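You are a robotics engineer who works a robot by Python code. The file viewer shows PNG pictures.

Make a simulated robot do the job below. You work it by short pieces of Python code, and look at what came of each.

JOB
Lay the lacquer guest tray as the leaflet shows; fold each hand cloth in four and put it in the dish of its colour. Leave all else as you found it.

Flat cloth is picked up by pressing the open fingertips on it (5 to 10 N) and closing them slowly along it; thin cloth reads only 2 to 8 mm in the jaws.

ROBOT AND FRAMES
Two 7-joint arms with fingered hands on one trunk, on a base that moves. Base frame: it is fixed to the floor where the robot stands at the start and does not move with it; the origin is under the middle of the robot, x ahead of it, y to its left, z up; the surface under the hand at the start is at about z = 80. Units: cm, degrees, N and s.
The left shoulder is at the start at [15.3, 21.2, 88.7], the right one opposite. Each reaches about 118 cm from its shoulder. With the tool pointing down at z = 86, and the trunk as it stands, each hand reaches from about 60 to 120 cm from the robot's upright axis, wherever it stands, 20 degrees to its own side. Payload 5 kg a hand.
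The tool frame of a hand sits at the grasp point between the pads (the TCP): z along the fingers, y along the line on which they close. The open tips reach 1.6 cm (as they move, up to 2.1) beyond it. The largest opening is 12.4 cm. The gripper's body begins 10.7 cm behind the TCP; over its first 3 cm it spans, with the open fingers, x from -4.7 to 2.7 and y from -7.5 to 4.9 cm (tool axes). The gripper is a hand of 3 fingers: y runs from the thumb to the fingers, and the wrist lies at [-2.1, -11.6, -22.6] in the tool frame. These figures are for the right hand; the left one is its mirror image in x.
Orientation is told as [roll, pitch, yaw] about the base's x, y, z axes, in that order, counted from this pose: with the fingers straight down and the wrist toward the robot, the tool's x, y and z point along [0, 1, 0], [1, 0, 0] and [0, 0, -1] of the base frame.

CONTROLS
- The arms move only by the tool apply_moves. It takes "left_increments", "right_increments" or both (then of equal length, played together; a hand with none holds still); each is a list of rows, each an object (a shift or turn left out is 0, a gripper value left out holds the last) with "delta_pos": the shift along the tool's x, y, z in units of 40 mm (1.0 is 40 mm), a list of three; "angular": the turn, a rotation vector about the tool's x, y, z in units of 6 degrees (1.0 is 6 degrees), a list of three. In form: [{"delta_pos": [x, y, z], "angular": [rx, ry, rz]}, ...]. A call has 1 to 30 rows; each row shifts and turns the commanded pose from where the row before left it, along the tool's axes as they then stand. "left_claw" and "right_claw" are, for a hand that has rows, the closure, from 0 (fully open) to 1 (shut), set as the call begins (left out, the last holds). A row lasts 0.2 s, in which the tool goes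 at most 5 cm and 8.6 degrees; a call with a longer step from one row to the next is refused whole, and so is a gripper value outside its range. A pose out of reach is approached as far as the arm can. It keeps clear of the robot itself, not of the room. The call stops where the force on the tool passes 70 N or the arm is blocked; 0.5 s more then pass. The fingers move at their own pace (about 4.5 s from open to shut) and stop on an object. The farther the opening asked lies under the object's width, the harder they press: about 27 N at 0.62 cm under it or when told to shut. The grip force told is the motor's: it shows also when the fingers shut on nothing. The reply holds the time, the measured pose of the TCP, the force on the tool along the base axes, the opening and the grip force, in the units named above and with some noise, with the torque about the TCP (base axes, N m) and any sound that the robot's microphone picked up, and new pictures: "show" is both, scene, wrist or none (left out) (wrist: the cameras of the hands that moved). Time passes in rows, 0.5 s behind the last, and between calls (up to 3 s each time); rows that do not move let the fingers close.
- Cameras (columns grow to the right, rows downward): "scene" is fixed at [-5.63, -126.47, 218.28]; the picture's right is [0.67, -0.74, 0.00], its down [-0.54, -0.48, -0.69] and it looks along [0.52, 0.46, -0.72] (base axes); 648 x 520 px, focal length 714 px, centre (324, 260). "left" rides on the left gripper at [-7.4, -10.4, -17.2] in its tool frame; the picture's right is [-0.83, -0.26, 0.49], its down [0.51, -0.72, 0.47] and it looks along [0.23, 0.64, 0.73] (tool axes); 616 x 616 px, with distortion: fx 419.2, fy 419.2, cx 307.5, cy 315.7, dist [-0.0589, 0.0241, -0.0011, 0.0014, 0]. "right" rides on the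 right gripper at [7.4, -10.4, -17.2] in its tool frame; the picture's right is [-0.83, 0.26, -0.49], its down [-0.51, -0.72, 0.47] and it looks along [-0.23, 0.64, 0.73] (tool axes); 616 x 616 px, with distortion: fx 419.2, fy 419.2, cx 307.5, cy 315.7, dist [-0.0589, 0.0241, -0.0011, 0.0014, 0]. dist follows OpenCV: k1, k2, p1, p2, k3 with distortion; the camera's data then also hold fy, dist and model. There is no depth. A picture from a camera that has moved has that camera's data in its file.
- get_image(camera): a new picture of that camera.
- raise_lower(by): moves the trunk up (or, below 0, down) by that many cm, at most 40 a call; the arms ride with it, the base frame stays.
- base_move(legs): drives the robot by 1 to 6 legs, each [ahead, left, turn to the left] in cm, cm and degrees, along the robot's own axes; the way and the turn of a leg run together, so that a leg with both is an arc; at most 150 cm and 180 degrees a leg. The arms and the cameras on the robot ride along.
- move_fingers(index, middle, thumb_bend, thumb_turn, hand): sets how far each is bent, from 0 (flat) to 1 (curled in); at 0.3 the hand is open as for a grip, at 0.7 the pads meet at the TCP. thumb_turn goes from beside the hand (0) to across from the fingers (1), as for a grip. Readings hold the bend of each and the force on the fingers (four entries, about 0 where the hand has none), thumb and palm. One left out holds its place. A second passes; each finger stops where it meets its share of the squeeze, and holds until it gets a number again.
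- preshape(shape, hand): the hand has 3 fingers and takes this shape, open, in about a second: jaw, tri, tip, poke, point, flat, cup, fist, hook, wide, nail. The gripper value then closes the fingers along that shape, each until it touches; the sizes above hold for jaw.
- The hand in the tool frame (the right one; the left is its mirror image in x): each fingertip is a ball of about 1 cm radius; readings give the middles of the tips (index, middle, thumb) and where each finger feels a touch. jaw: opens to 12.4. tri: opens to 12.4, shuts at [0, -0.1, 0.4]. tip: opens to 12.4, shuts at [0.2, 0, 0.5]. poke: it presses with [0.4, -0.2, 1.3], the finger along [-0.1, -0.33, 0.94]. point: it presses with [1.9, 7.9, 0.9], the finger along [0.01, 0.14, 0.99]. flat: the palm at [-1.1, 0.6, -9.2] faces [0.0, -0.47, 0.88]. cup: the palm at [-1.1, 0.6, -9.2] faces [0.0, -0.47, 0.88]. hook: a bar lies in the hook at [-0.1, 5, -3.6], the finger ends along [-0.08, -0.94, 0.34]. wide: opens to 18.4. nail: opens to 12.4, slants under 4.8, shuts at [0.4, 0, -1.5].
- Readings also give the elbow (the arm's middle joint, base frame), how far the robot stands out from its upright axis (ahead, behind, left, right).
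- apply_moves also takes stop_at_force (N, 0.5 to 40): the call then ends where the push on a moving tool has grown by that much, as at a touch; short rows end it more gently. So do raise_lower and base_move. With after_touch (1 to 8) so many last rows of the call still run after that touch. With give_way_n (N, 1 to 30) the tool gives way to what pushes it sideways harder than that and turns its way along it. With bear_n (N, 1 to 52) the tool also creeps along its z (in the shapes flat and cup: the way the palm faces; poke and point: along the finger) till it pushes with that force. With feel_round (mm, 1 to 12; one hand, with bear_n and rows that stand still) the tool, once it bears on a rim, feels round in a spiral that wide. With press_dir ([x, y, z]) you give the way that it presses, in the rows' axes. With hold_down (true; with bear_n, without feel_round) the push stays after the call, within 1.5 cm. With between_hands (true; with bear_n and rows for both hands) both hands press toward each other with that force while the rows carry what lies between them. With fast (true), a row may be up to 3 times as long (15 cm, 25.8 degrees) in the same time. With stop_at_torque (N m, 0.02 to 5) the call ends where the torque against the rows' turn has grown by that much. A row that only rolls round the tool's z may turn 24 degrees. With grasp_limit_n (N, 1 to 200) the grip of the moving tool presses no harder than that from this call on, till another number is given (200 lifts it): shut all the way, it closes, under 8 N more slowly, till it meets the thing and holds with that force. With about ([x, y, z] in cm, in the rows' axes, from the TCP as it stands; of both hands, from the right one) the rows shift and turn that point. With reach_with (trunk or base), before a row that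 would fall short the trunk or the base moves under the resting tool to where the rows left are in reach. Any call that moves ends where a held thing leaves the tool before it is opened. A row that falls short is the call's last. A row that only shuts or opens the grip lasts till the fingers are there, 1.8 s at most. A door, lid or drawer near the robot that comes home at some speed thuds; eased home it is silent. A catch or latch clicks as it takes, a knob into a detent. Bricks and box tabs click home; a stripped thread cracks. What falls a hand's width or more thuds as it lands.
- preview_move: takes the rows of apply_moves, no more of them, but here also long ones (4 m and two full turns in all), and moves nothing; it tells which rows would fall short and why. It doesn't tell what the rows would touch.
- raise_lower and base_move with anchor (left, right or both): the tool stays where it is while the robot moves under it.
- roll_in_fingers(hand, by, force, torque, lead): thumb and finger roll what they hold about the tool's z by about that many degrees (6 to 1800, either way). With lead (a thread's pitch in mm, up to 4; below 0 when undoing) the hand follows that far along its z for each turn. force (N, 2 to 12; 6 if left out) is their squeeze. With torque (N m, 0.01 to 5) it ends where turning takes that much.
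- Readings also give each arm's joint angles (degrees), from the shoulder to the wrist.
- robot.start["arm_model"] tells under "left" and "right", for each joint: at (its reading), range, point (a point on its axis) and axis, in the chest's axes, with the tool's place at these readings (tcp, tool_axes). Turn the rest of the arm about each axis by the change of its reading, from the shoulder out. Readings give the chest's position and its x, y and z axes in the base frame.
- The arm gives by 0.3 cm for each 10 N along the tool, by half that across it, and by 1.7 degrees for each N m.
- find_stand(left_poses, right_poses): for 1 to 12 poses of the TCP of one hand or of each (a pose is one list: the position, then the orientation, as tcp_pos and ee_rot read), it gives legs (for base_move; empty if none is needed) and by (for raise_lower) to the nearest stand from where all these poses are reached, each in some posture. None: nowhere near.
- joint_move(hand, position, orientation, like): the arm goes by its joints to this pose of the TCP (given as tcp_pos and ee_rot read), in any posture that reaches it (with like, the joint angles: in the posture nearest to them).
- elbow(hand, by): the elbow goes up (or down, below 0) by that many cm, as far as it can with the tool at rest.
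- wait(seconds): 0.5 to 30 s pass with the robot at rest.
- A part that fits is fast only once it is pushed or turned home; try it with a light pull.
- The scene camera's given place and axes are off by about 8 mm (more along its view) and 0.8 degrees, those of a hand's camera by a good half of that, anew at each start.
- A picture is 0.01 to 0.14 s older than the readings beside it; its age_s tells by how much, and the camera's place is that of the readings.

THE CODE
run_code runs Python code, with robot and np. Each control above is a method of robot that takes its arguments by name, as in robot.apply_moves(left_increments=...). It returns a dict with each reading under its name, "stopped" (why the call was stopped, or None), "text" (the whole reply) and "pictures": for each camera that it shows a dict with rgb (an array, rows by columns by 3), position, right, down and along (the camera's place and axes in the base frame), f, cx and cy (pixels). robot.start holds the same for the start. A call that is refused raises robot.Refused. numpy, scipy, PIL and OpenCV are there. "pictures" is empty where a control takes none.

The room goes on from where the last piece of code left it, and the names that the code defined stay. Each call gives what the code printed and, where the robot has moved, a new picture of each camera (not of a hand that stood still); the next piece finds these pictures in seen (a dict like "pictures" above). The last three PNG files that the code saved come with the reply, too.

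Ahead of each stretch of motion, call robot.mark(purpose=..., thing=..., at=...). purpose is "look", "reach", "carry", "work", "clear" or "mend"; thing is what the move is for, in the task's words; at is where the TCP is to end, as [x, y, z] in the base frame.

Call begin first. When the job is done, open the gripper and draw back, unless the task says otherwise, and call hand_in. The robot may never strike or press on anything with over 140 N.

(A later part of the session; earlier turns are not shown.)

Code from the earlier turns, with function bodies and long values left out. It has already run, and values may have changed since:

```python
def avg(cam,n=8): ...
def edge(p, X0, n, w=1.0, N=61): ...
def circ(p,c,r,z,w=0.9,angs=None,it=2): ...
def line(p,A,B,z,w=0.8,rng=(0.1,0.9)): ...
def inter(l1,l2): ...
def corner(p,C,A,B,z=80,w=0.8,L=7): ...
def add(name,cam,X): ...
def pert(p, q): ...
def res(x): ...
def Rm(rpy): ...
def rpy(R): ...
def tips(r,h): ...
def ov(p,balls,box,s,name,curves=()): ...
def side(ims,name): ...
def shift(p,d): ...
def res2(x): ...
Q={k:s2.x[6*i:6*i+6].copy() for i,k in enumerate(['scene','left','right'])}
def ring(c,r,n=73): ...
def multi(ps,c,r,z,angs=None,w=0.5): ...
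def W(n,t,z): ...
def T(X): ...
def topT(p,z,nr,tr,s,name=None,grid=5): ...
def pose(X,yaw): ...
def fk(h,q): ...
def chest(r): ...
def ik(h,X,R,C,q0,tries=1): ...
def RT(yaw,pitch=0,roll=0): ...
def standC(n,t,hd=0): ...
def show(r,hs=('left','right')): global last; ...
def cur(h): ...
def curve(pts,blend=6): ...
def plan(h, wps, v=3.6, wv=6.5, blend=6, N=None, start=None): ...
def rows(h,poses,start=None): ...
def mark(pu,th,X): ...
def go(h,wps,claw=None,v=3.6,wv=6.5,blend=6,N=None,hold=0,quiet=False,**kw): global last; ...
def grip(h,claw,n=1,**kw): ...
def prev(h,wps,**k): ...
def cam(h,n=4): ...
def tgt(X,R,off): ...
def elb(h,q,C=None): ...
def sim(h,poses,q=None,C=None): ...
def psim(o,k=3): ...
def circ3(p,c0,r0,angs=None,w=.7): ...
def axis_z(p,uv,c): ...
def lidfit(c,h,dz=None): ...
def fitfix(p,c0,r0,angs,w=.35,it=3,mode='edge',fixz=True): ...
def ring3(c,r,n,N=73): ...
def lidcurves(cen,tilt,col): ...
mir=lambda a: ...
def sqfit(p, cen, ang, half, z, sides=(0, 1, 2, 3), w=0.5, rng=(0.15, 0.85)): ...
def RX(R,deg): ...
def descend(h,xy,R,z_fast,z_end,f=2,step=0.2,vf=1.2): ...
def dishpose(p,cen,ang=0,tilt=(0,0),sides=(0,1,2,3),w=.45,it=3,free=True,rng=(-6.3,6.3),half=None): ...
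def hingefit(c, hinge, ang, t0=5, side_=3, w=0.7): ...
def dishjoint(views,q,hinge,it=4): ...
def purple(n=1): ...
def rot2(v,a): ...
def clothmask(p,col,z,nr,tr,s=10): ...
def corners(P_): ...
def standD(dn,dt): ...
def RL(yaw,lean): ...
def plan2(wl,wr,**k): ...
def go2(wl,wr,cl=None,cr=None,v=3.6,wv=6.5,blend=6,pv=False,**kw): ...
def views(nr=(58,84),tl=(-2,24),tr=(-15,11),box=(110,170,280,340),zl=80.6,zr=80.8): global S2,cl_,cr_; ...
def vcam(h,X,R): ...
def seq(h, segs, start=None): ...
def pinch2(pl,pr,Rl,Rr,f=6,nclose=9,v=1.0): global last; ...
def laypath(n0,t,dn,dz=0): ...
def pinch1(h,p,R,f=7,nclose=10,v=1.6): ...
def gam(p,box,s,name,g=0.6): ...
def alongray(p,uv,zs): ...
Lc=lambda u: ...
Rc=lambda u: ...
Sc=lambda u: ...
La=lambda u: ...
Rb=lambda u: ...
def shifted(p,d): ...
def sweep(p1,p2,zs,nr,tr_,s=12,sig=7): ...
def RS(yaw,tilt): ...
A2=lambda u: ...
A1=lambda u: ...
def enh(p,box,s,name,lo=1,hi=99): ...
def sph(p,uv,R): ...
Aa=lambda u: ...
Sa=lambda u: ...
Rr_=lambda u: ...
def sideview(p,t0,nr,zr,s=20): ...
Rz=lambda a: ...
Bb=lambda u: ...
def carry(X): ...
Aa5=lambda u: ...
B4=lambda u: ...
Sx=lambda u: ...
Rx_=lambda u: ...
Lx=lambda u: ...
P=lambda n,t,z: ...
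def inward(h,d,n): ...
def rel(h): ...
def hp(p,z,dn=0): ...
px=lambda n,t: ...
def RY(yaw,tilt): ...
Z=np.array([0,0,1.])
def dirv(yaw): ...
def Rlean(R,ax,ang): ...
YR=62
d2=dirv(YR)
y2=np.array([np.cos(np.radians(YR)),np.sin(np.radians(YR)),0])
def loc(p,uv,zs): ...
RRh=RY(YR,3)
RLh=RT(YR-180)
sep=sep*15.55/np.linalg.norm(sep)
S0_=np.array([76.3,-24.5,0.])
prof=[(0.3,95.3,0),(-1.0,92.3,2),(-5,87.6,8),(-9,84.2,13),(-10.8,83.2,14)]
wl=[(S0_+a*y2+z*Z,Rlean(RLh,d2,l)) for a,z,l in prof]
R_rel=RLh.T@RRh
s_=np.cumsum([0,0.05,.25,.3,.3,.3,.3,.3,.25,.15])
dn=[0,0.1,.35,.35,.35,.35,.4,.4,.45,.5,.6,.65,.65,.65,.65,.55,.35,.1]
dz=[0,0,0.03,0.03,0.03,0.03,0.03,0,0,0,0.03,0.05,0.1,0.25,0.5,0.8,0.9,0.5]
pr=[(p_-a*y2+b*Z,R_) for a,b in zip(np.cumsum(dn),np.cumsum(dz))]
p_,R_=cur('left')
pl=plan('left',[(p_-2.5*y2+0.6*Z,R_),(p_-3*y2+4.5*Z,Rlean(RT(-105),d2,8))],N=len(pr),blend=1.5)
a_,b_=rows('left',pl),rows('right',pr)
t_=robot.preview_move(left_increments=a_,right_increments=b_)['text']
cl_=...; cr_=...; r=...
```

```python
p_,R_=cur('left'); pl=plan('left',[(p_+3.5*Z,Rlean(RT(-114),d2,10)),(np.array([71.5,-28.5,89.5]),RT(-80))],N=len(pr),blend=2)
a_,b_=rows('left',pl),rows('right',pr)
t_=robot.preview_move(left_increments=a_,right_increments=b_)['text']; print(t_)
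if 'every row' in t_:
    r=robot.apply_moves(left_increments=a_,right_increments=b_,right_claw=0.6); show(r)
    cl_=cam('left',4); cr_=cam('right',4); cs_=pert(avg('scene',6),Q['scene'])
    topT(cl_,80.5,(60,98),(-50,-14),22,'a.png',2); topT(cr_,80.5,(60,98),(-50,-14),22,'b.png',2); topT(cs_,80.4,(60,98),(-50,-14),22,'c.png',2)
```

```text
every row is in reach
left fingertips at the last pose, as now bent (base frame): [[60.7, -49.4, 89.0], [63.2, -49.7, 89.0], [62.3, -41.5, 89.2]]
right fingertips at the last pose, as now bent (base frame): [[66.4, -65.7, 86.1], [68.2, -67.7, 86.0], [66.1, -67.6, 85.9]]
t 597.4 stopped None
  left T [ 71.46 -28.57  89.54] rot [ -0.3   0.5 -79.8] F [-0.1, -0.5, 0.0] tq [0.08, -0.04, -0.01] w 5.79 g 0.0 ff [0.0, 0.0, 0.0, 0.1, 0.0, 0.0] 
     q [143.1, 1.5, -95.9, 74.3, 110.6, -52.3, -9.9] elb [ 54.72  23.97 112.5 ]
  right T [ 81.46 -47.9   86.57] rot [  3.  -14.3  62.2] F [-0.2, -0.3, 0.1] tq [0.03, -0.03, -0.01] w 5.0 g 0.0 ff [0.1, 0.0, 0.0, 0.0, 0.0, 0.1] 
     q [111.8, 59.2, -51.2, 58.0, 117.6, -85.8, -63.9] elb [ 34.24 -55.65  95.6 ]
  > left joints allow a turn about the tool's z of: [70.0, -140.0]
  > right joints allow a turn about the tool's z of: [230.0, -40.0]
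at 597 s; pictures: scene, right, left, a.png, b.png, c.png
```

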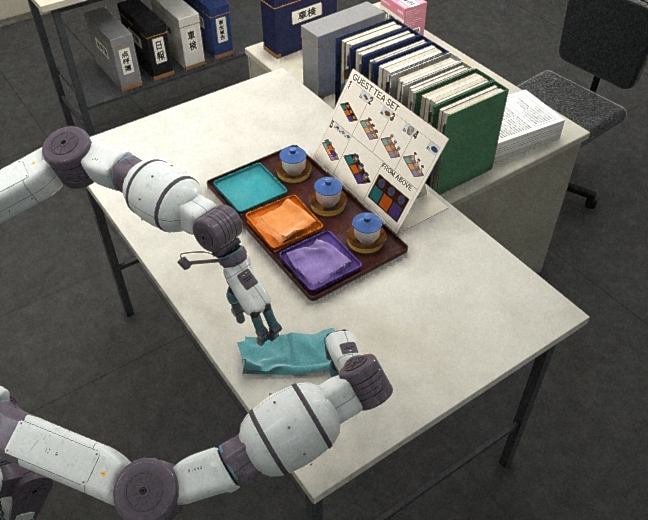

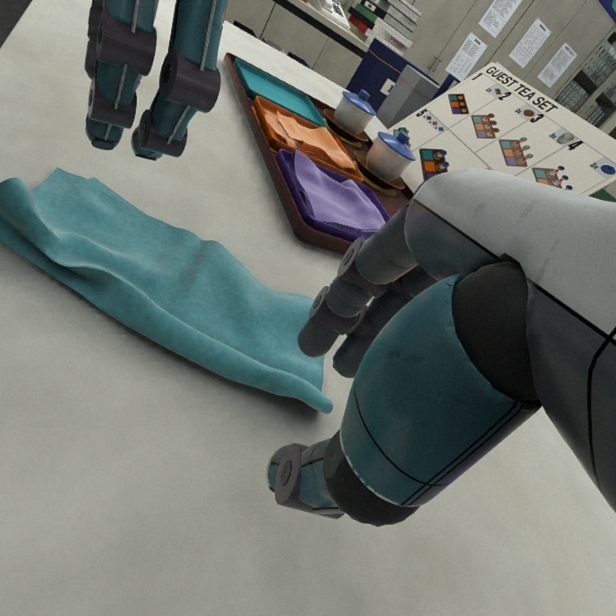

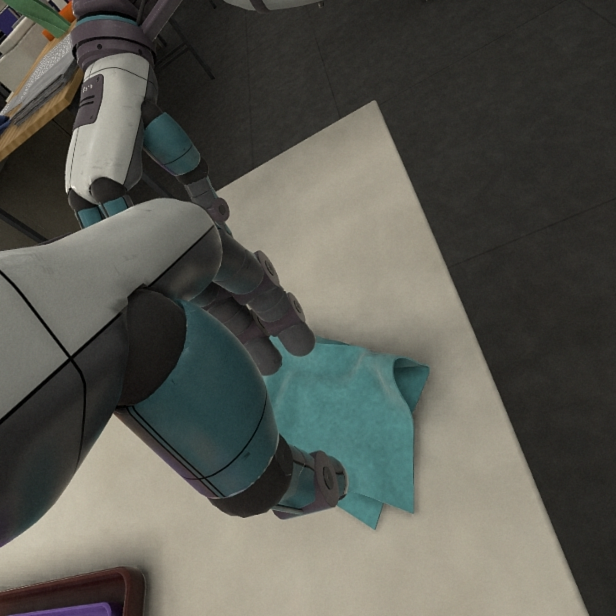

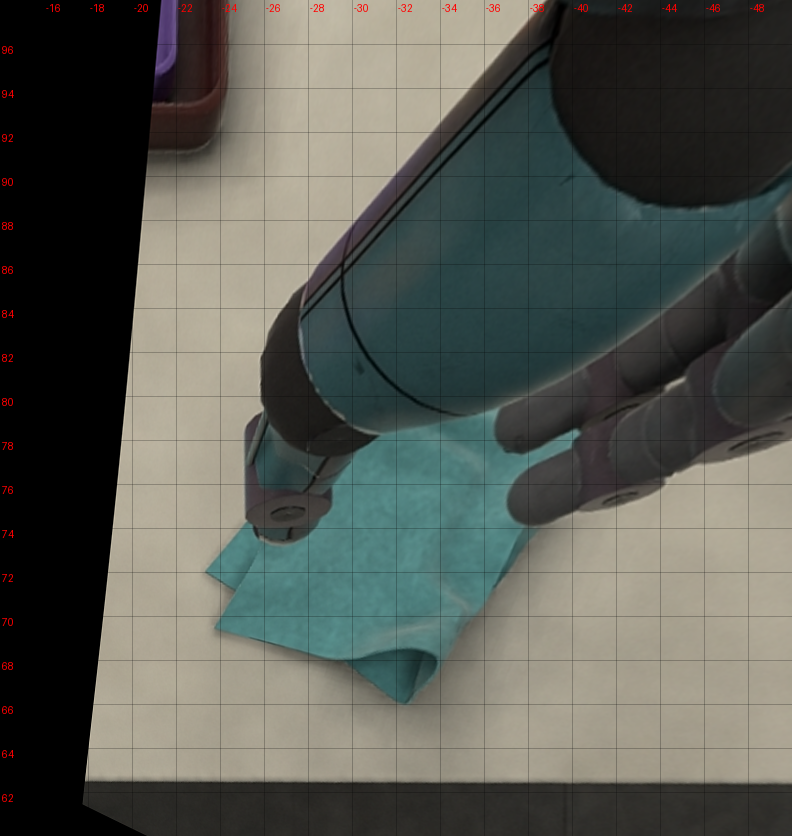

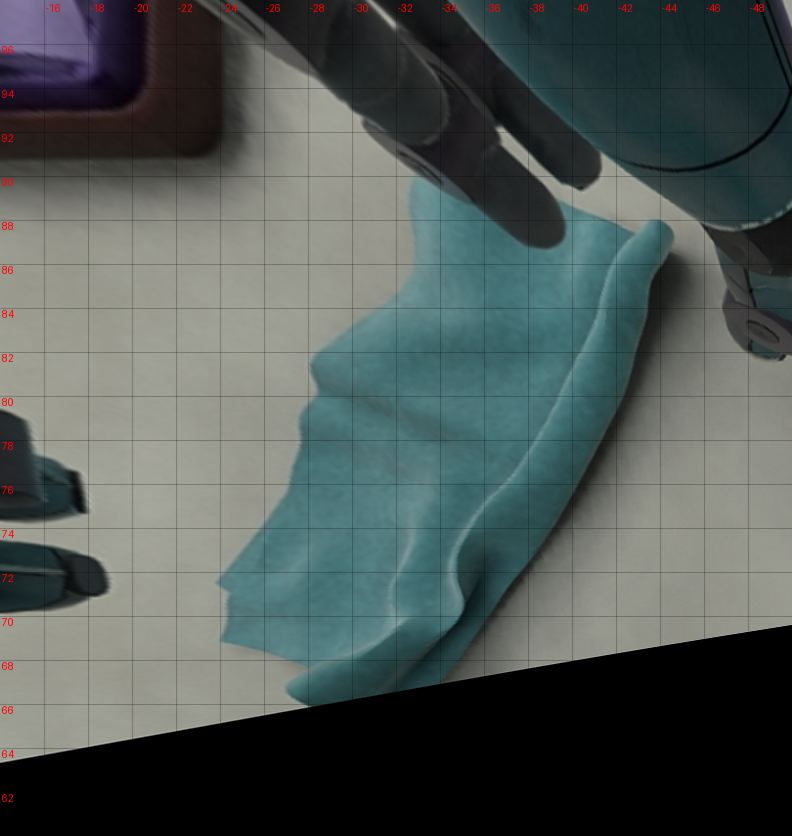

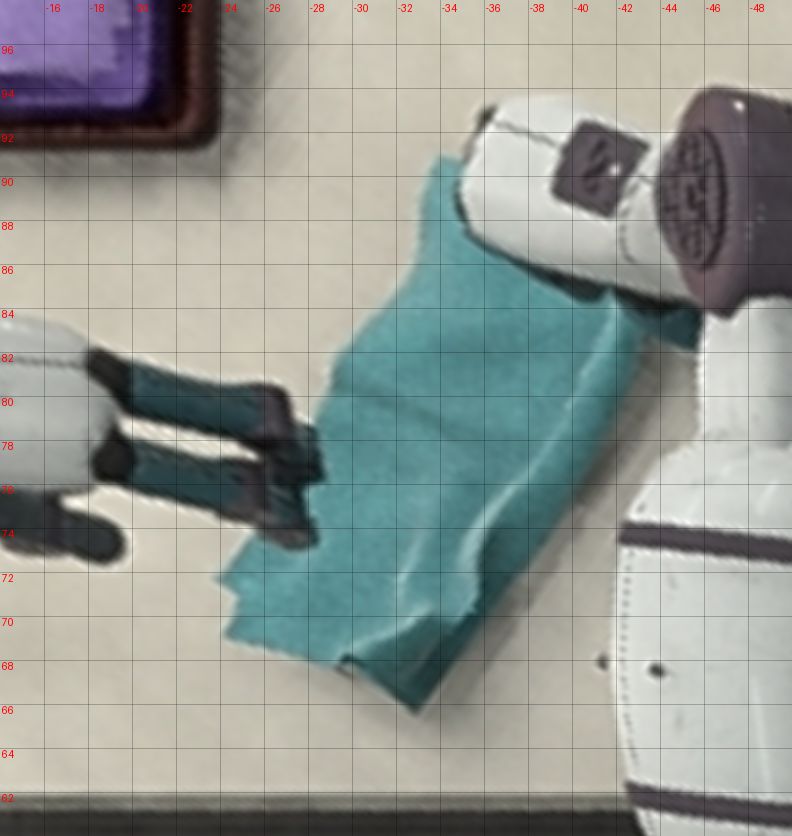

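```python
mark('work','teal hand cloth',(71.6,-35.65,82.0))
nin=np.array([0.57,0.82,0]); Pp=np.array([71.6,-35.65,0])
wl=[(Pp+2.2*nin+87.5*Z,RT(-40)),(Pp+1.3*nin+85.5*Z,RT(-35)),(Pp+0.3*nin+83.3*Z,RT(-35)),(Pp+82.5*Z,RT(-35))]
wr=[(np.array([84,-55,91.5]),Rlean(RT(58),d2,8)),(np.array([84,-63,93.0]),RT(55))]
r=go2(wl,wr,v=1.7,wv=5,blend=1.5,pv=True)
if r:
    r=robot.apply_moves(left_increments=[{}]*5,bear_n=6); show(r,('left',))
    cl_=cam('left',3); cr_=cam('right',3); cs_=pert(avg('scene',5),Q['scene'])
    gam(cr_,(0,0,330,330),2.8,'b.png',0.55); topT(cs_,80.4,(60,98),(-50,-14),22,'c.png',2)
```

```text
every row is in reach
t 600.8 stopped None
  left T [ 71.64 -35.55  82.5 ] rot [  0.   -0.2 -35. ] F [0.1, -0.1, 0.2] tq [0.02, 0.01, -0.01] w 5.79 g 0.1 ff [0.0, 0.0, 0.1, 0.0, 0.0, 0.1] 
     q [135.0, -7.7, -92.4, 75.9, 65.9, -64.8, 55.8] elb [ 54.74  16.32 106.02]
  right T [ 83.75 -62.8   93.06] rot [-0.2  0.4 55.1] F [0.4, 0.1, 0.0] tq [-0.01, 0.05, 0.03] w 5.0 g 0.1 ff [0.0, 0.0, 0.0, 0.0, 0.0, 0.0] 
     q [138.3, 42.4, -63.8, 9.2, 96.3, -98.7, -83.3] elb [ 44.82 -45.87 108.9 ]
  > left joints allow a turn about the tool's z of: [90.0, -60.0]
  > right joints allow a turn about the tool's z of: [190.0, 0.0]
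t 602.2 stopped None
  left T [ 71.6  -35.59  81.96] rot [ -0.1  -0.1 -35. ] F [0.2, -0.4, 4.8] tq [0.15, 0.08, 0.0] w 5.91 g 0.1 ff [0.0, 0.0, 0.0, 0.1, 0.1, 0.0] 
     q [134.6, -7.7, -92.5, 75.8, 65.6, -64.7, 55.8] elb [ 54.74  16.34 105.61]
  > left joints allow a turn about the tool's z of: [90.0, -60.0]
at 602 s; pictures: scene, right, left, b.png, c.png
```

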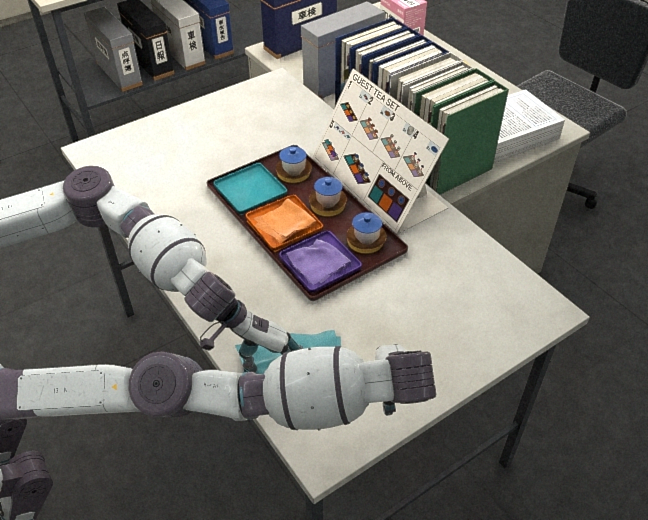

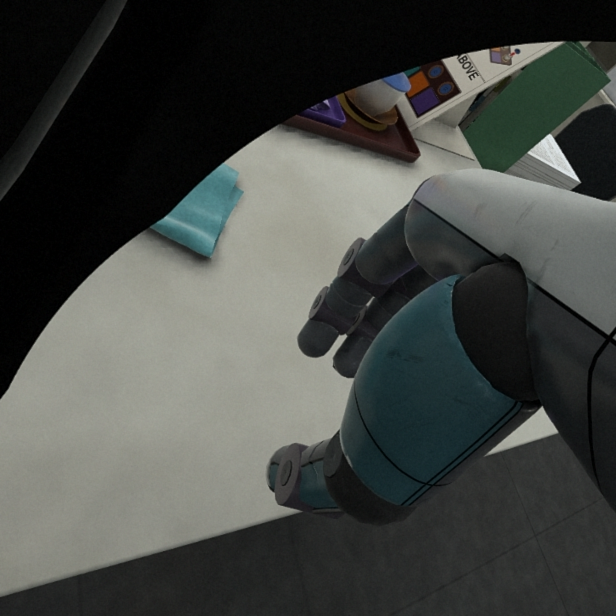

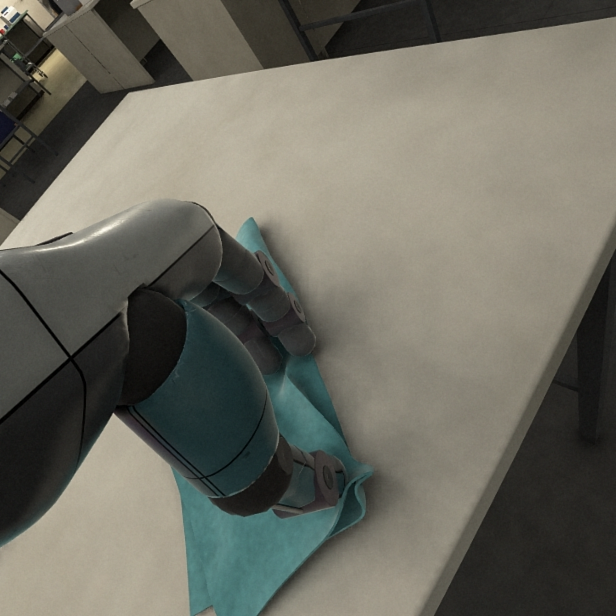

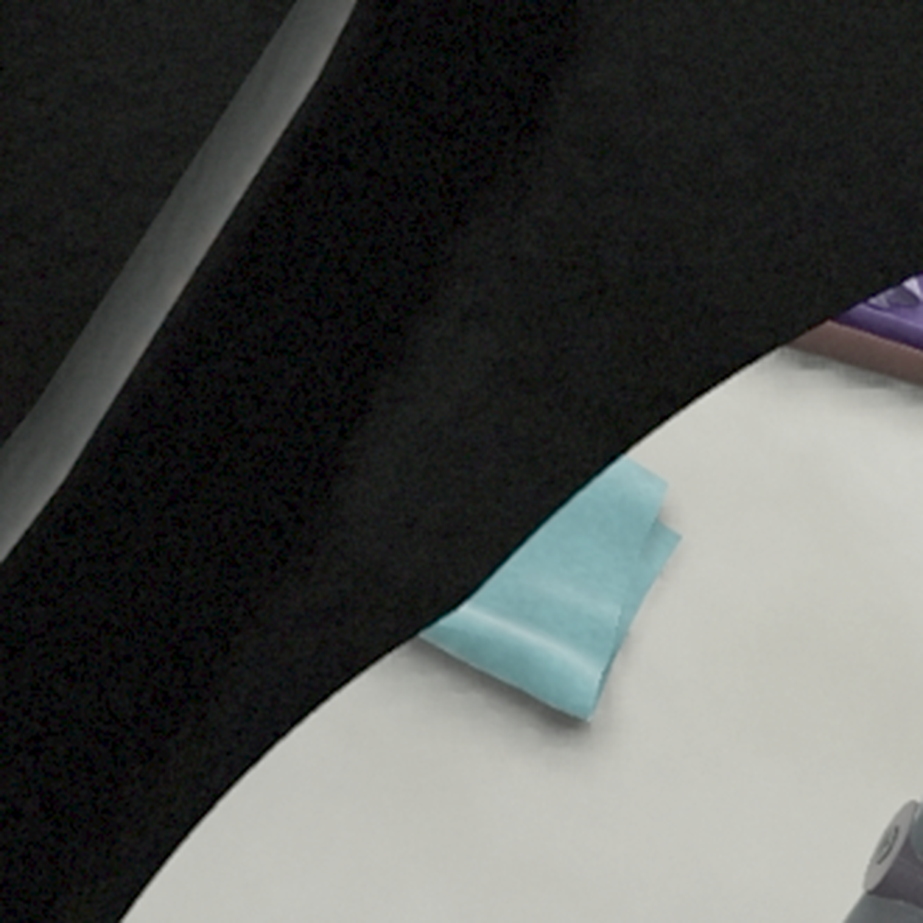

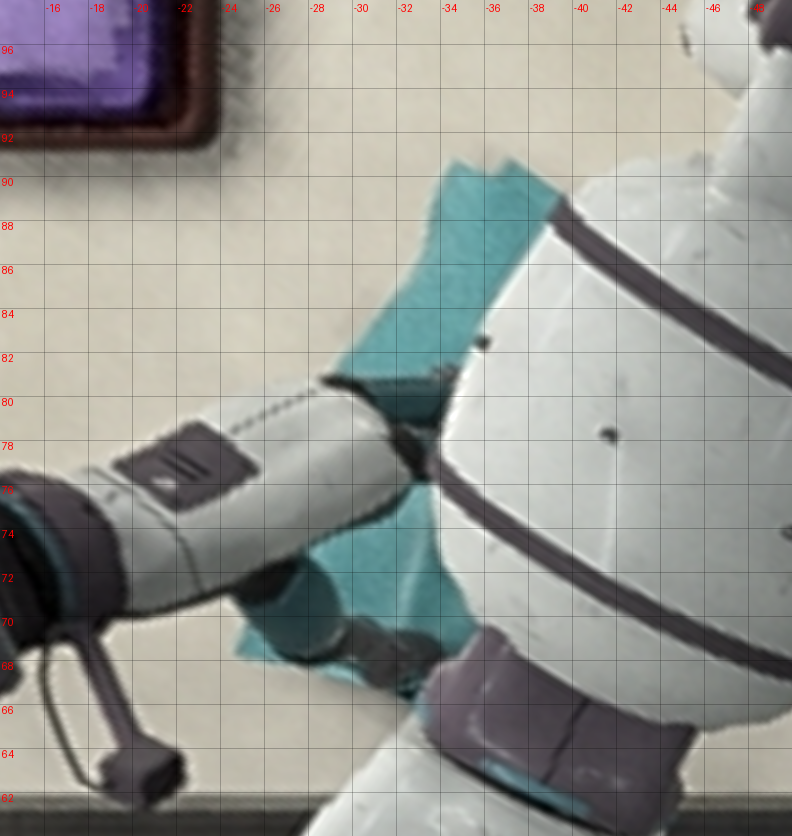

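```python
mark('reach','teal hand cloth',(78.0,-34.4,85.5))
p_=cur('left')[0]
wl=[(p_+3.6*Z,RT(-34)),(np.array([78.0,-34.4,85.8]),RT(-28))]
wr=[(np.array([71,-58,93.0]),RT(25))]
r=go2(wl,wr,v=1.8,wv=4,blend=2,pv=True)
if r:
    cl_=cam('left',4); cr_=cam('right',4); cs_=pert(avg('scene',6),Q['scene'])
    topT(cl_,80.5,(60,98),(-50,-14),22,'a.png',2); topT(cr_,80.5,(60,98),(-50,-14),22,'b.png',2); topT(cs_,80.4,(60,98),(-50,-14),22,'c.png',2)
```

```text
every row is in reach
t 604.7 stopped None
  left T [ 78.04 -34.48  85.55] rot [ -0.1  -0.1 -28.2] F [0.1, -0.2, 0.0] tq [0.03, -0.01, 0.0] w 5.93 g 0.1 ff [0.0, 0.0, 0.0, 0.1, 0.0, 0.0] 
     q [136.2, -9.6, -91.0, 65.8, 68.0, -66.5, 53.3] elb [ 54.23  14.77 107.1 ]
  right T [ 71.26 -58.13  92.89] rot [ 0.2 -0.3 24.9] F [0.1, -0.1, 0.3] tq [0.02, 0.03, 0.0] w 5.0 g 0.0 ff [0.0, 0.0, 0.0, 0.1, 0.0, 0.1] 
     q [116.0, 79.4, -56.5, 82.5, 99.2, -75.2, -22.8] elb [ 19.83 -62.52 100.9 ]
  > left joints allow a turn about the tool's z of: [80.0, -50.0]
  > right joints allow a turn about the tool's z of: [110.0, -70.0]
at 605 s; pictures: scene, right, left, a.png, b.png, c.png
```

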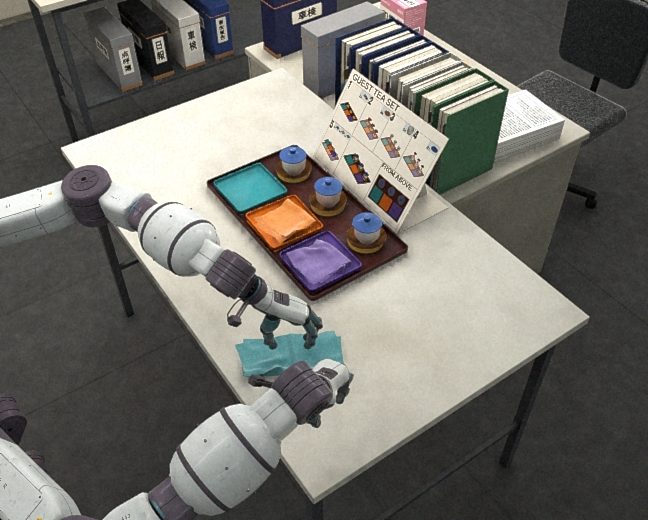

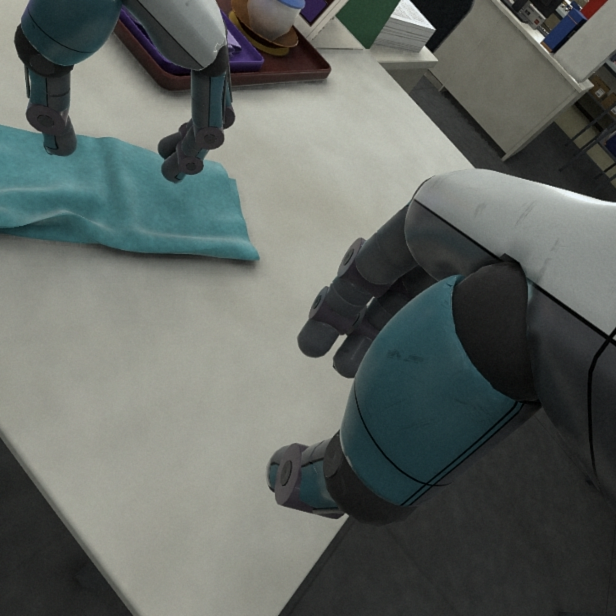

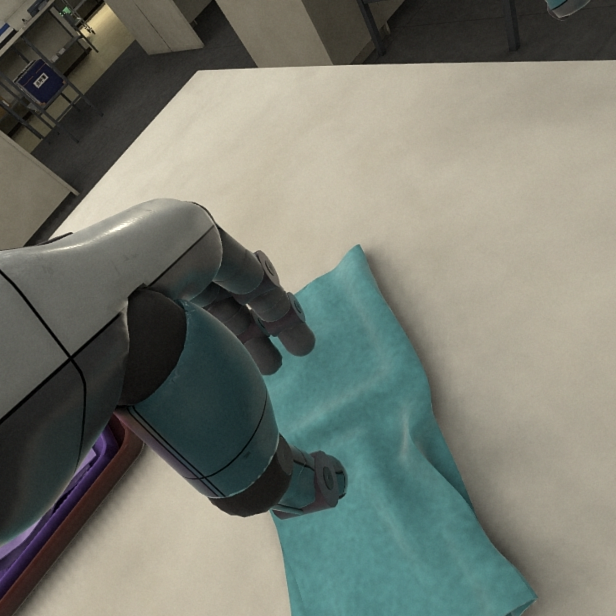

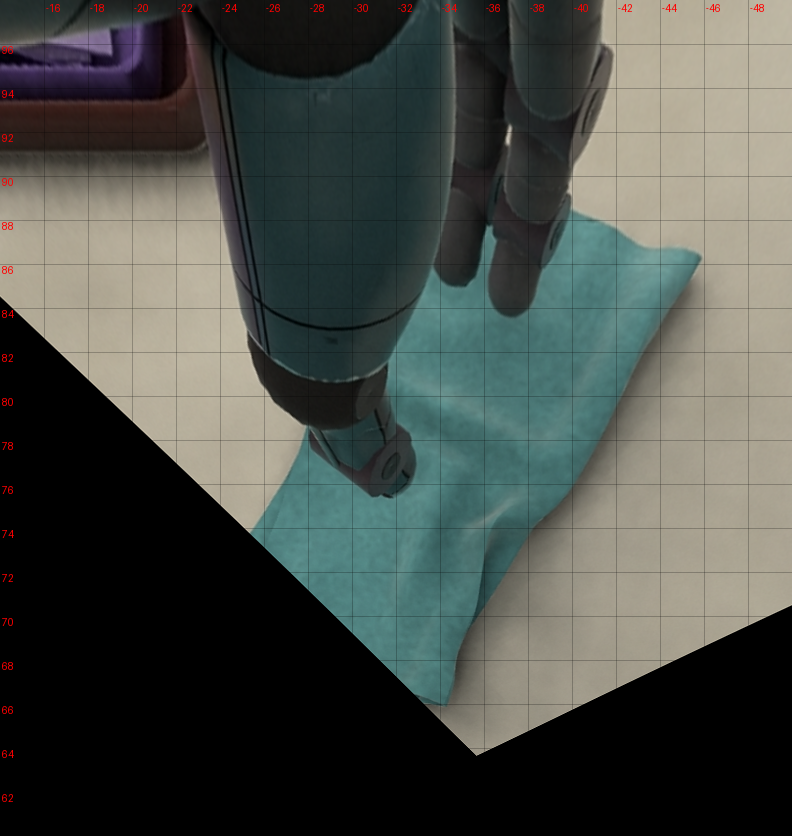

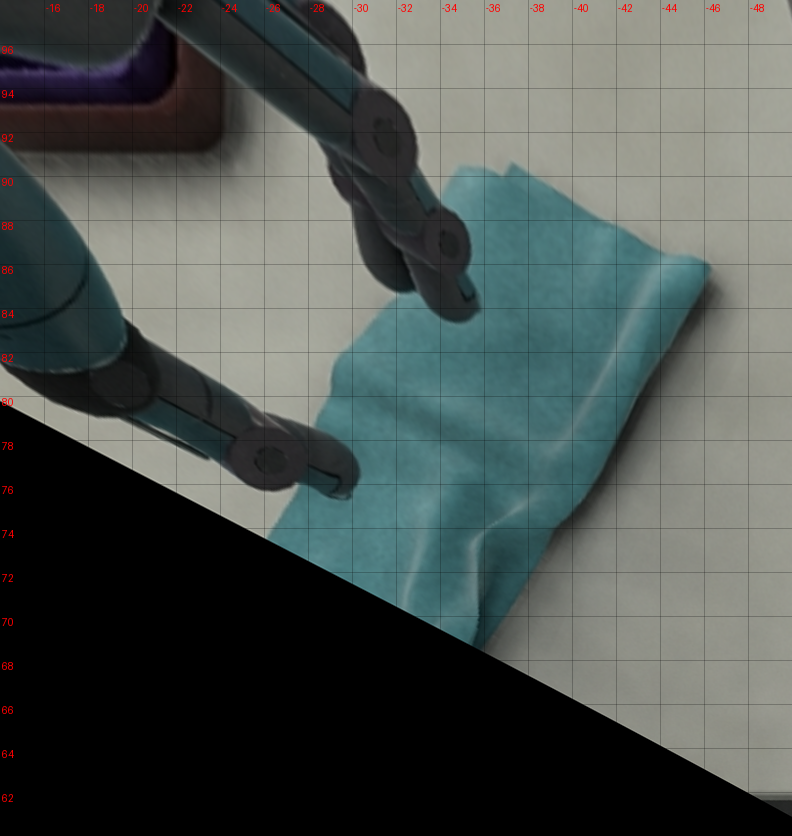

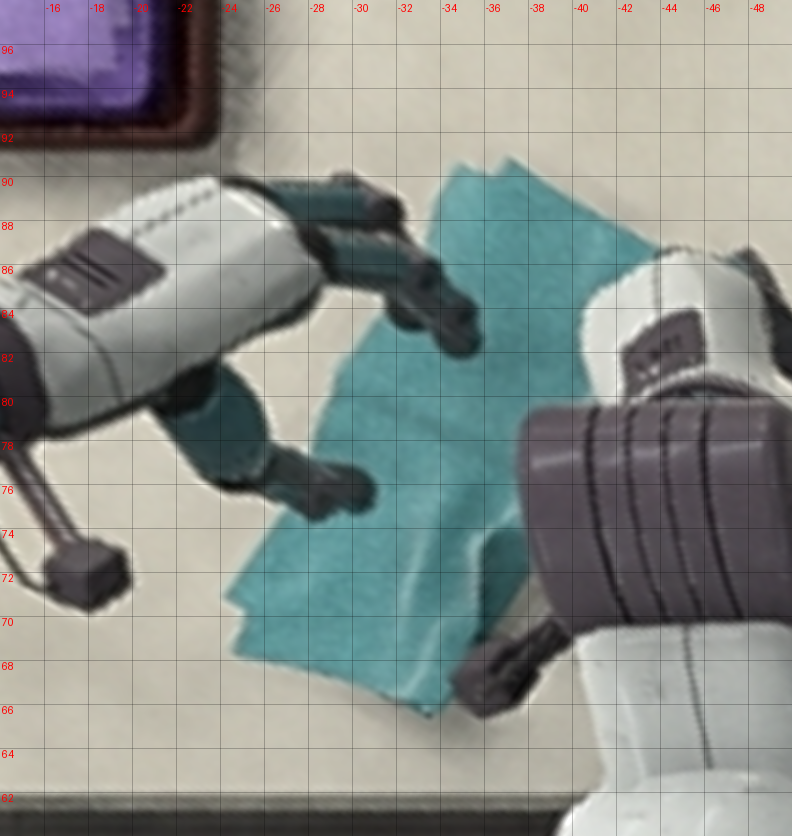

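```python
mark('reach','teal hand cloth',(77.6,-35.1,82.0))
r=pinch1('left',(77.6,-35.1,82.55),RT(-28.5),f=8,nclose=12)
cl_=cam('left',3); cr_=cam('right',4); cs_=pert(avg('scene',5),Q['scene'])
gam(cr_,(0,70,280,300),3.4,'a.png',0.55); gam(cl_,(200,220,560,616),2.4,'b.png',0.55); gam(cs_,(220,290,360,400),6,'c.png',0.8)
```

```text
t 607.3 stopped None
  left T [ 77.63 -35.05  81.88] rot [  0.   -0.2 -28.1] F [0.2, -0.8, 7.6] tq [0.03, -0.02, 0.0] w 5.95 g 0.0 ff [0.0, 0.0, 0.0, 0.0, 0.0, 0.1] 
     q [133.6, -10.1, -92.1, 66.1, 65.1, -65.3, 54.9] elb [ 54.35  14.36 104.81]
  > left joints allow a turn about the tool's z of: [80.0, -50.0]
t 612.3 stopped None
  left T [ 77.55 -35.05  81.86] rot [ -0.1  -0.3 -28.1] F [0.7, -0.7, 8.4] tq [0.05, 0.07, 0.0] w 0.0 g 27.0 ff [0.0, 0.0, 0.0, 0.0, 0.1, 0.1] 
     q [133.4, -10.1, -91.9, 66.2, 64.8, -65.4, 55.0] elb [ 54.33  14.37 104.69]
  > left joints allow a turn about the tool's z of: [80.0, -50.0]
at 612 s; pictures: scene, left, a.png, b.png, c.png
```

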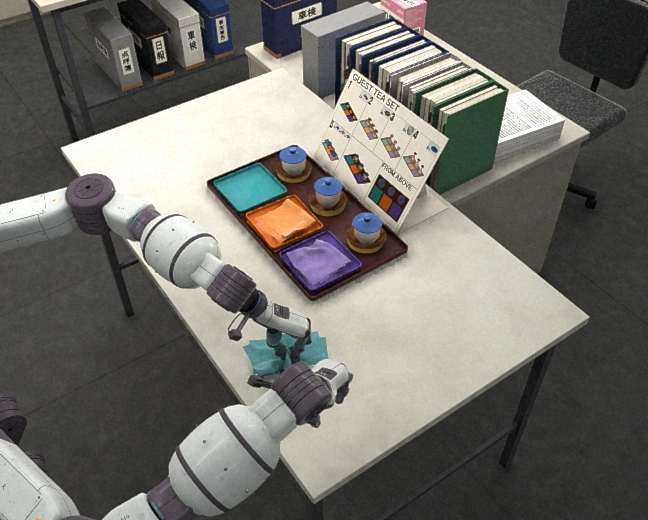

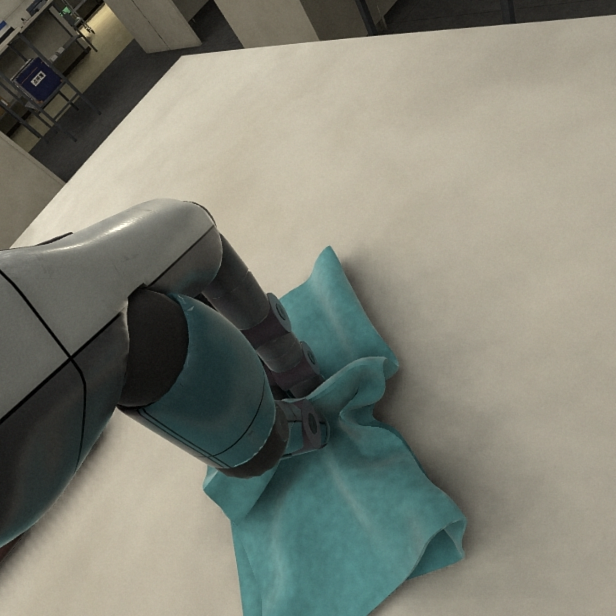

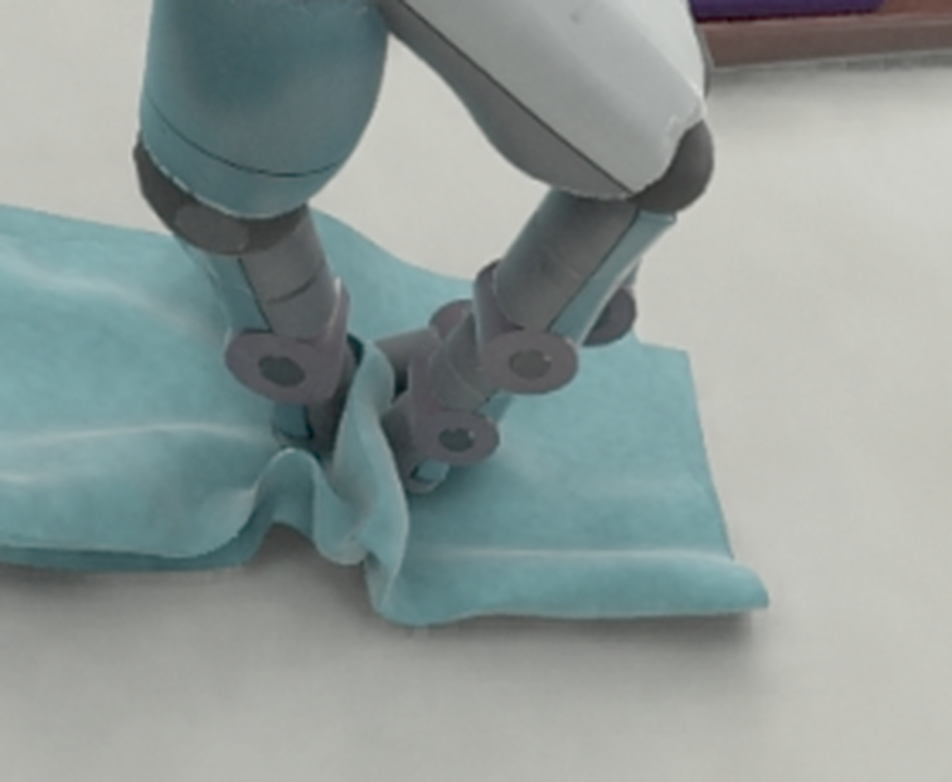

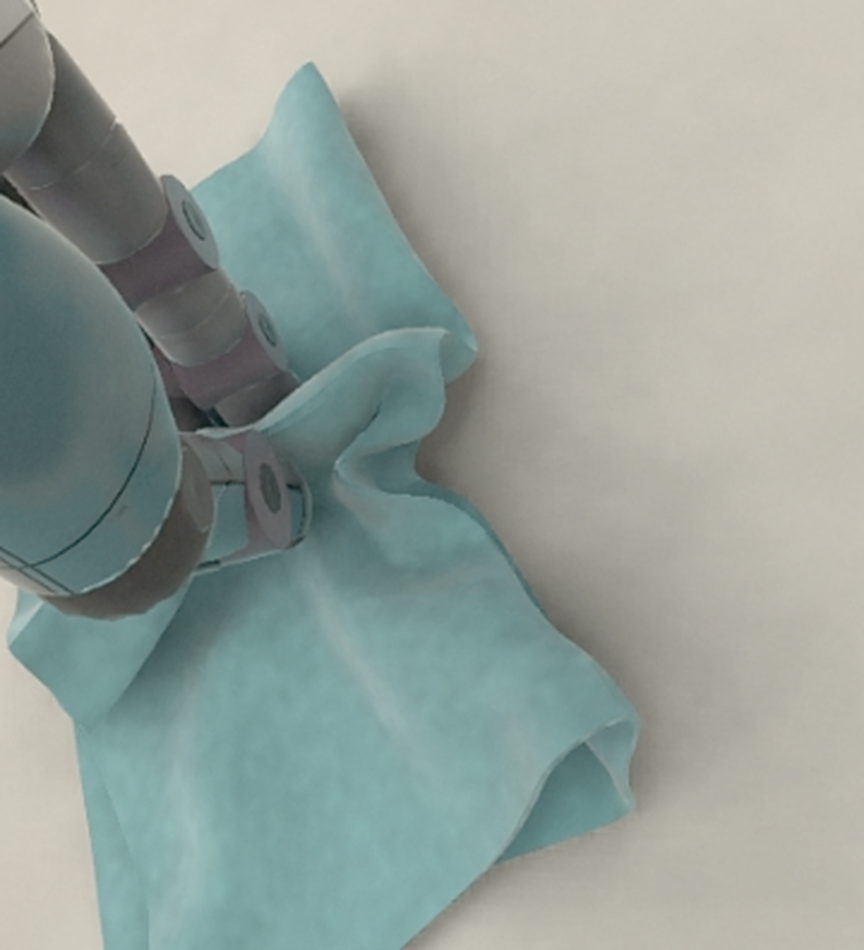

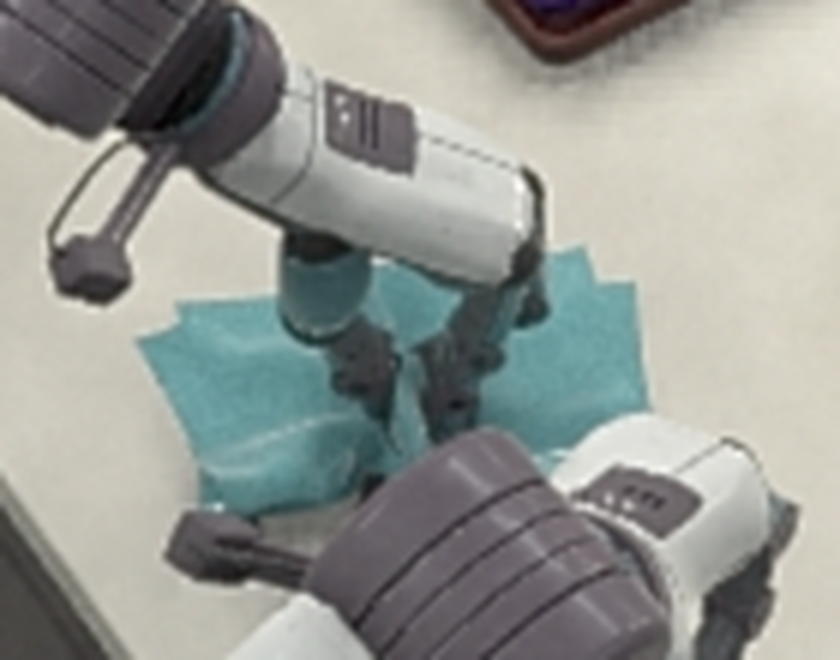

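```python
mark('carry','teal hand cloth',(104.5,23.5,84.3))
r=go('left',[(np.array([77.6,-35.05,87.3]),RT(-28.2))],v=0.8)
cl_=cam('left',3); cr_=cam('right',4); cs_=pert(avg('scene',5),Q['scene'])
gam(cr_,(0,40,280,300),3.4,'a.png',0.55); gam(cl_,(200,220,560,616),2.4,'b.png',0.55); gam(cs_,(220,290,360,400),6,'c.png',0.8)
```

```text
t 614.5 stopped None
  left T [ 77.66 -35.08  86.84] rot [ -0.1   0.4 -28.7] F [0.0, -0.3, -0.1] tq [0.04, -0.02, 0.02] w 0.0 g 26.4 ff [0.0, 0.0, 0.1, 0.1, 0.0, 0.0] 
     q [136.4, -10.5, -89.4, 64.7, 68.4, -67.8, 51.8] elb [ 54.    14.06 107.3 ]
  > left joints allow a turn about the tool's z of: [80.0, -40.0]
at 615 s; pictures: scene, left, a.png, b.png, c.png
```

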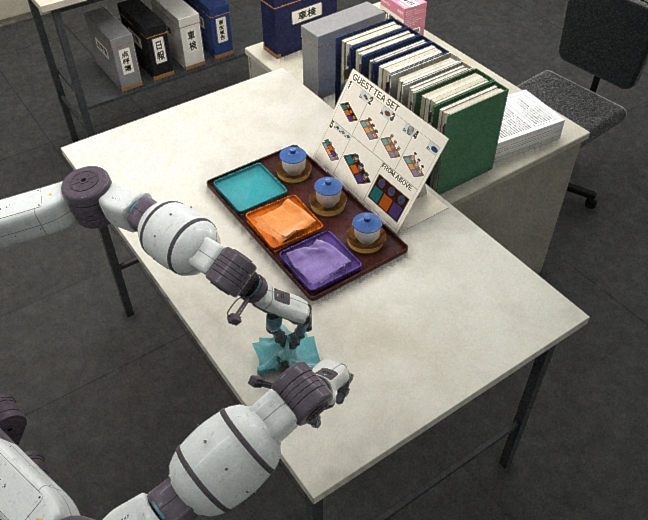

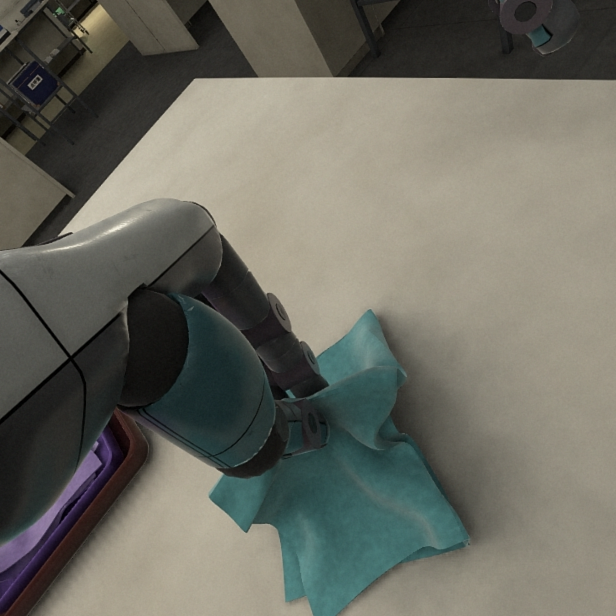

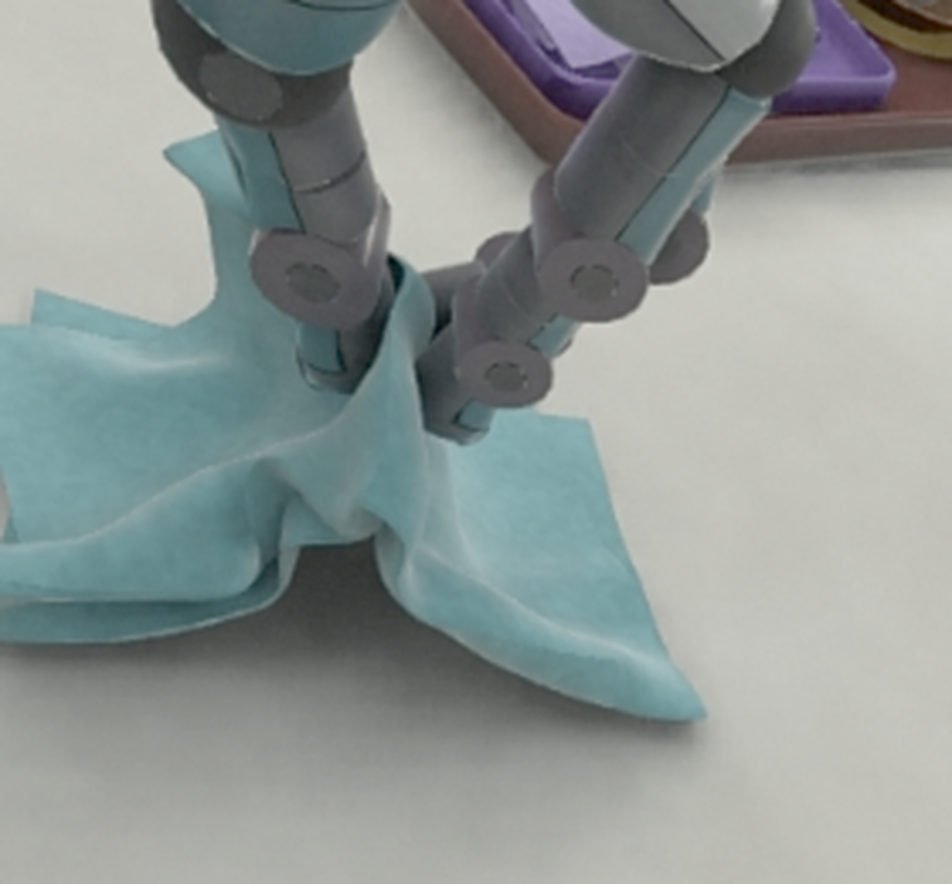

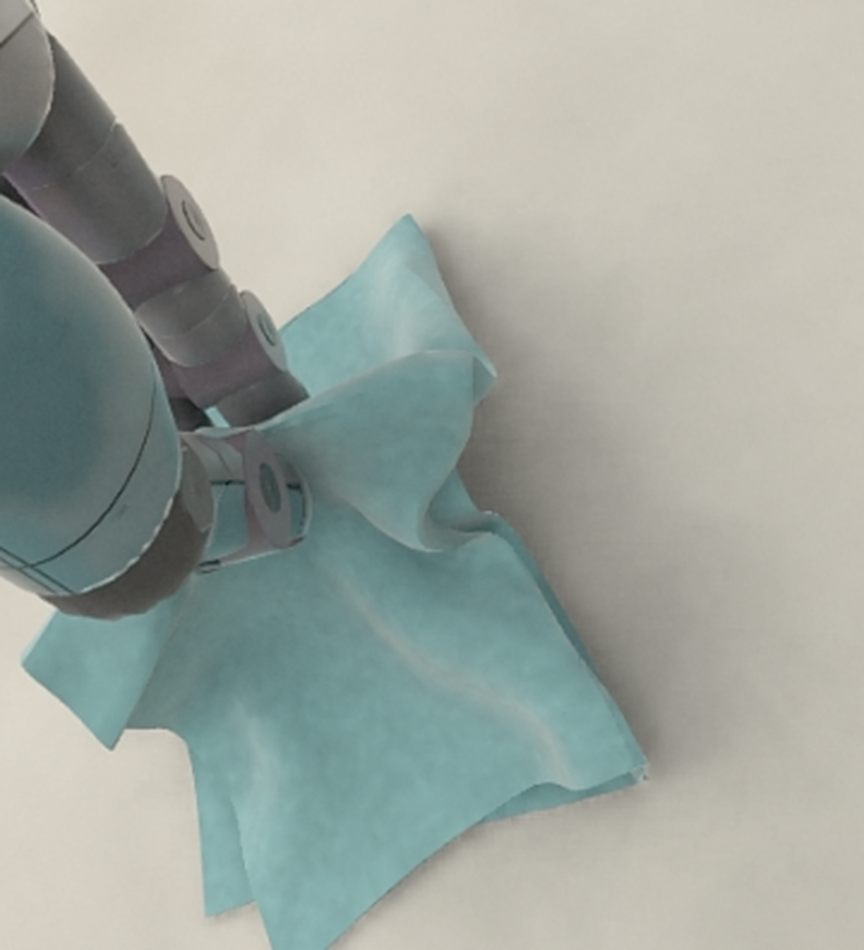

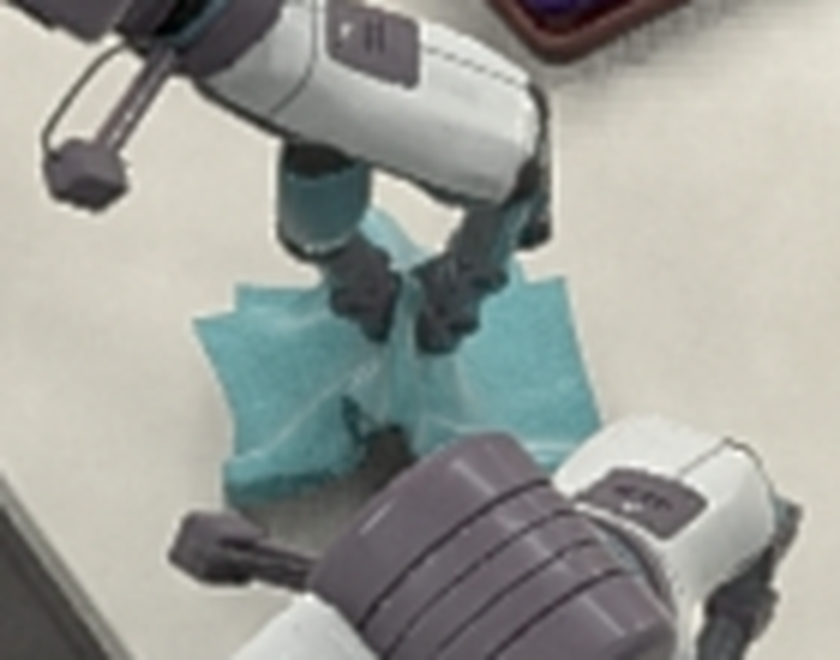

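```python
mark('carry','teal hand cloth',(104.5,23.1,84.3))
wp=[(np.array([77.7,-35.0,94.8]),RT(-28)),(np.array([80,-8,96.0]),RT(-16)),(np.array([87.5,23.1,95.3]),RT(0))]
pp=plan('left',wp,v=2.6,blend=4); print(len(pp))
r=prev('left',wp,v=2.6,blend=4) if len(pp)<=30 else None
if r is None:
    r=prev('left',wp,v=2.9,blend=4); v_=2.9
else: v_=2.6
if 'every row' in r['text']:
    r=go('left',wp,v=v_,blend=4)
    cl_=cam('left',4); cs_=pert(avg('scene',6),Q['scene'])
    gam(cl_,(150,200,560,616),2.2,'a.png',0.55); topT(cl_,82,(86,116),(8,38),26,'b.png',2); gam(cs_,(140,130,300,270),6,'c.png',0.8)
```

```text
28
every row is in reach
left fingertips at the last pose, as now bent (base frame): [[90.5, -0.5, 95.0], [90.9, 1.7, 95.1], [88.9, 0.8, 95.1]]
t 620.6 stopped None
  left T [87.2  23.11 95.51] rot [ 0.4 -0.2  0.1] F [0.0, -0.3, 0.0] tq [0.06, -0.01, 0.02] w 0.0 g 26.5 ff [0.0, 0.0, 0.0, 0.0, 0.0, 0.1] 
     q [141.5, 42.5, -87.4, 91.4, 70.3, -76.4, 50.8] elb [ 44.95  55.95 109.6 ]
  > left joints allow a turn about the tool's z of: [130.0, -130.0]
at 621 s; pictures: scene, left, a.png, b.png, c.png
```

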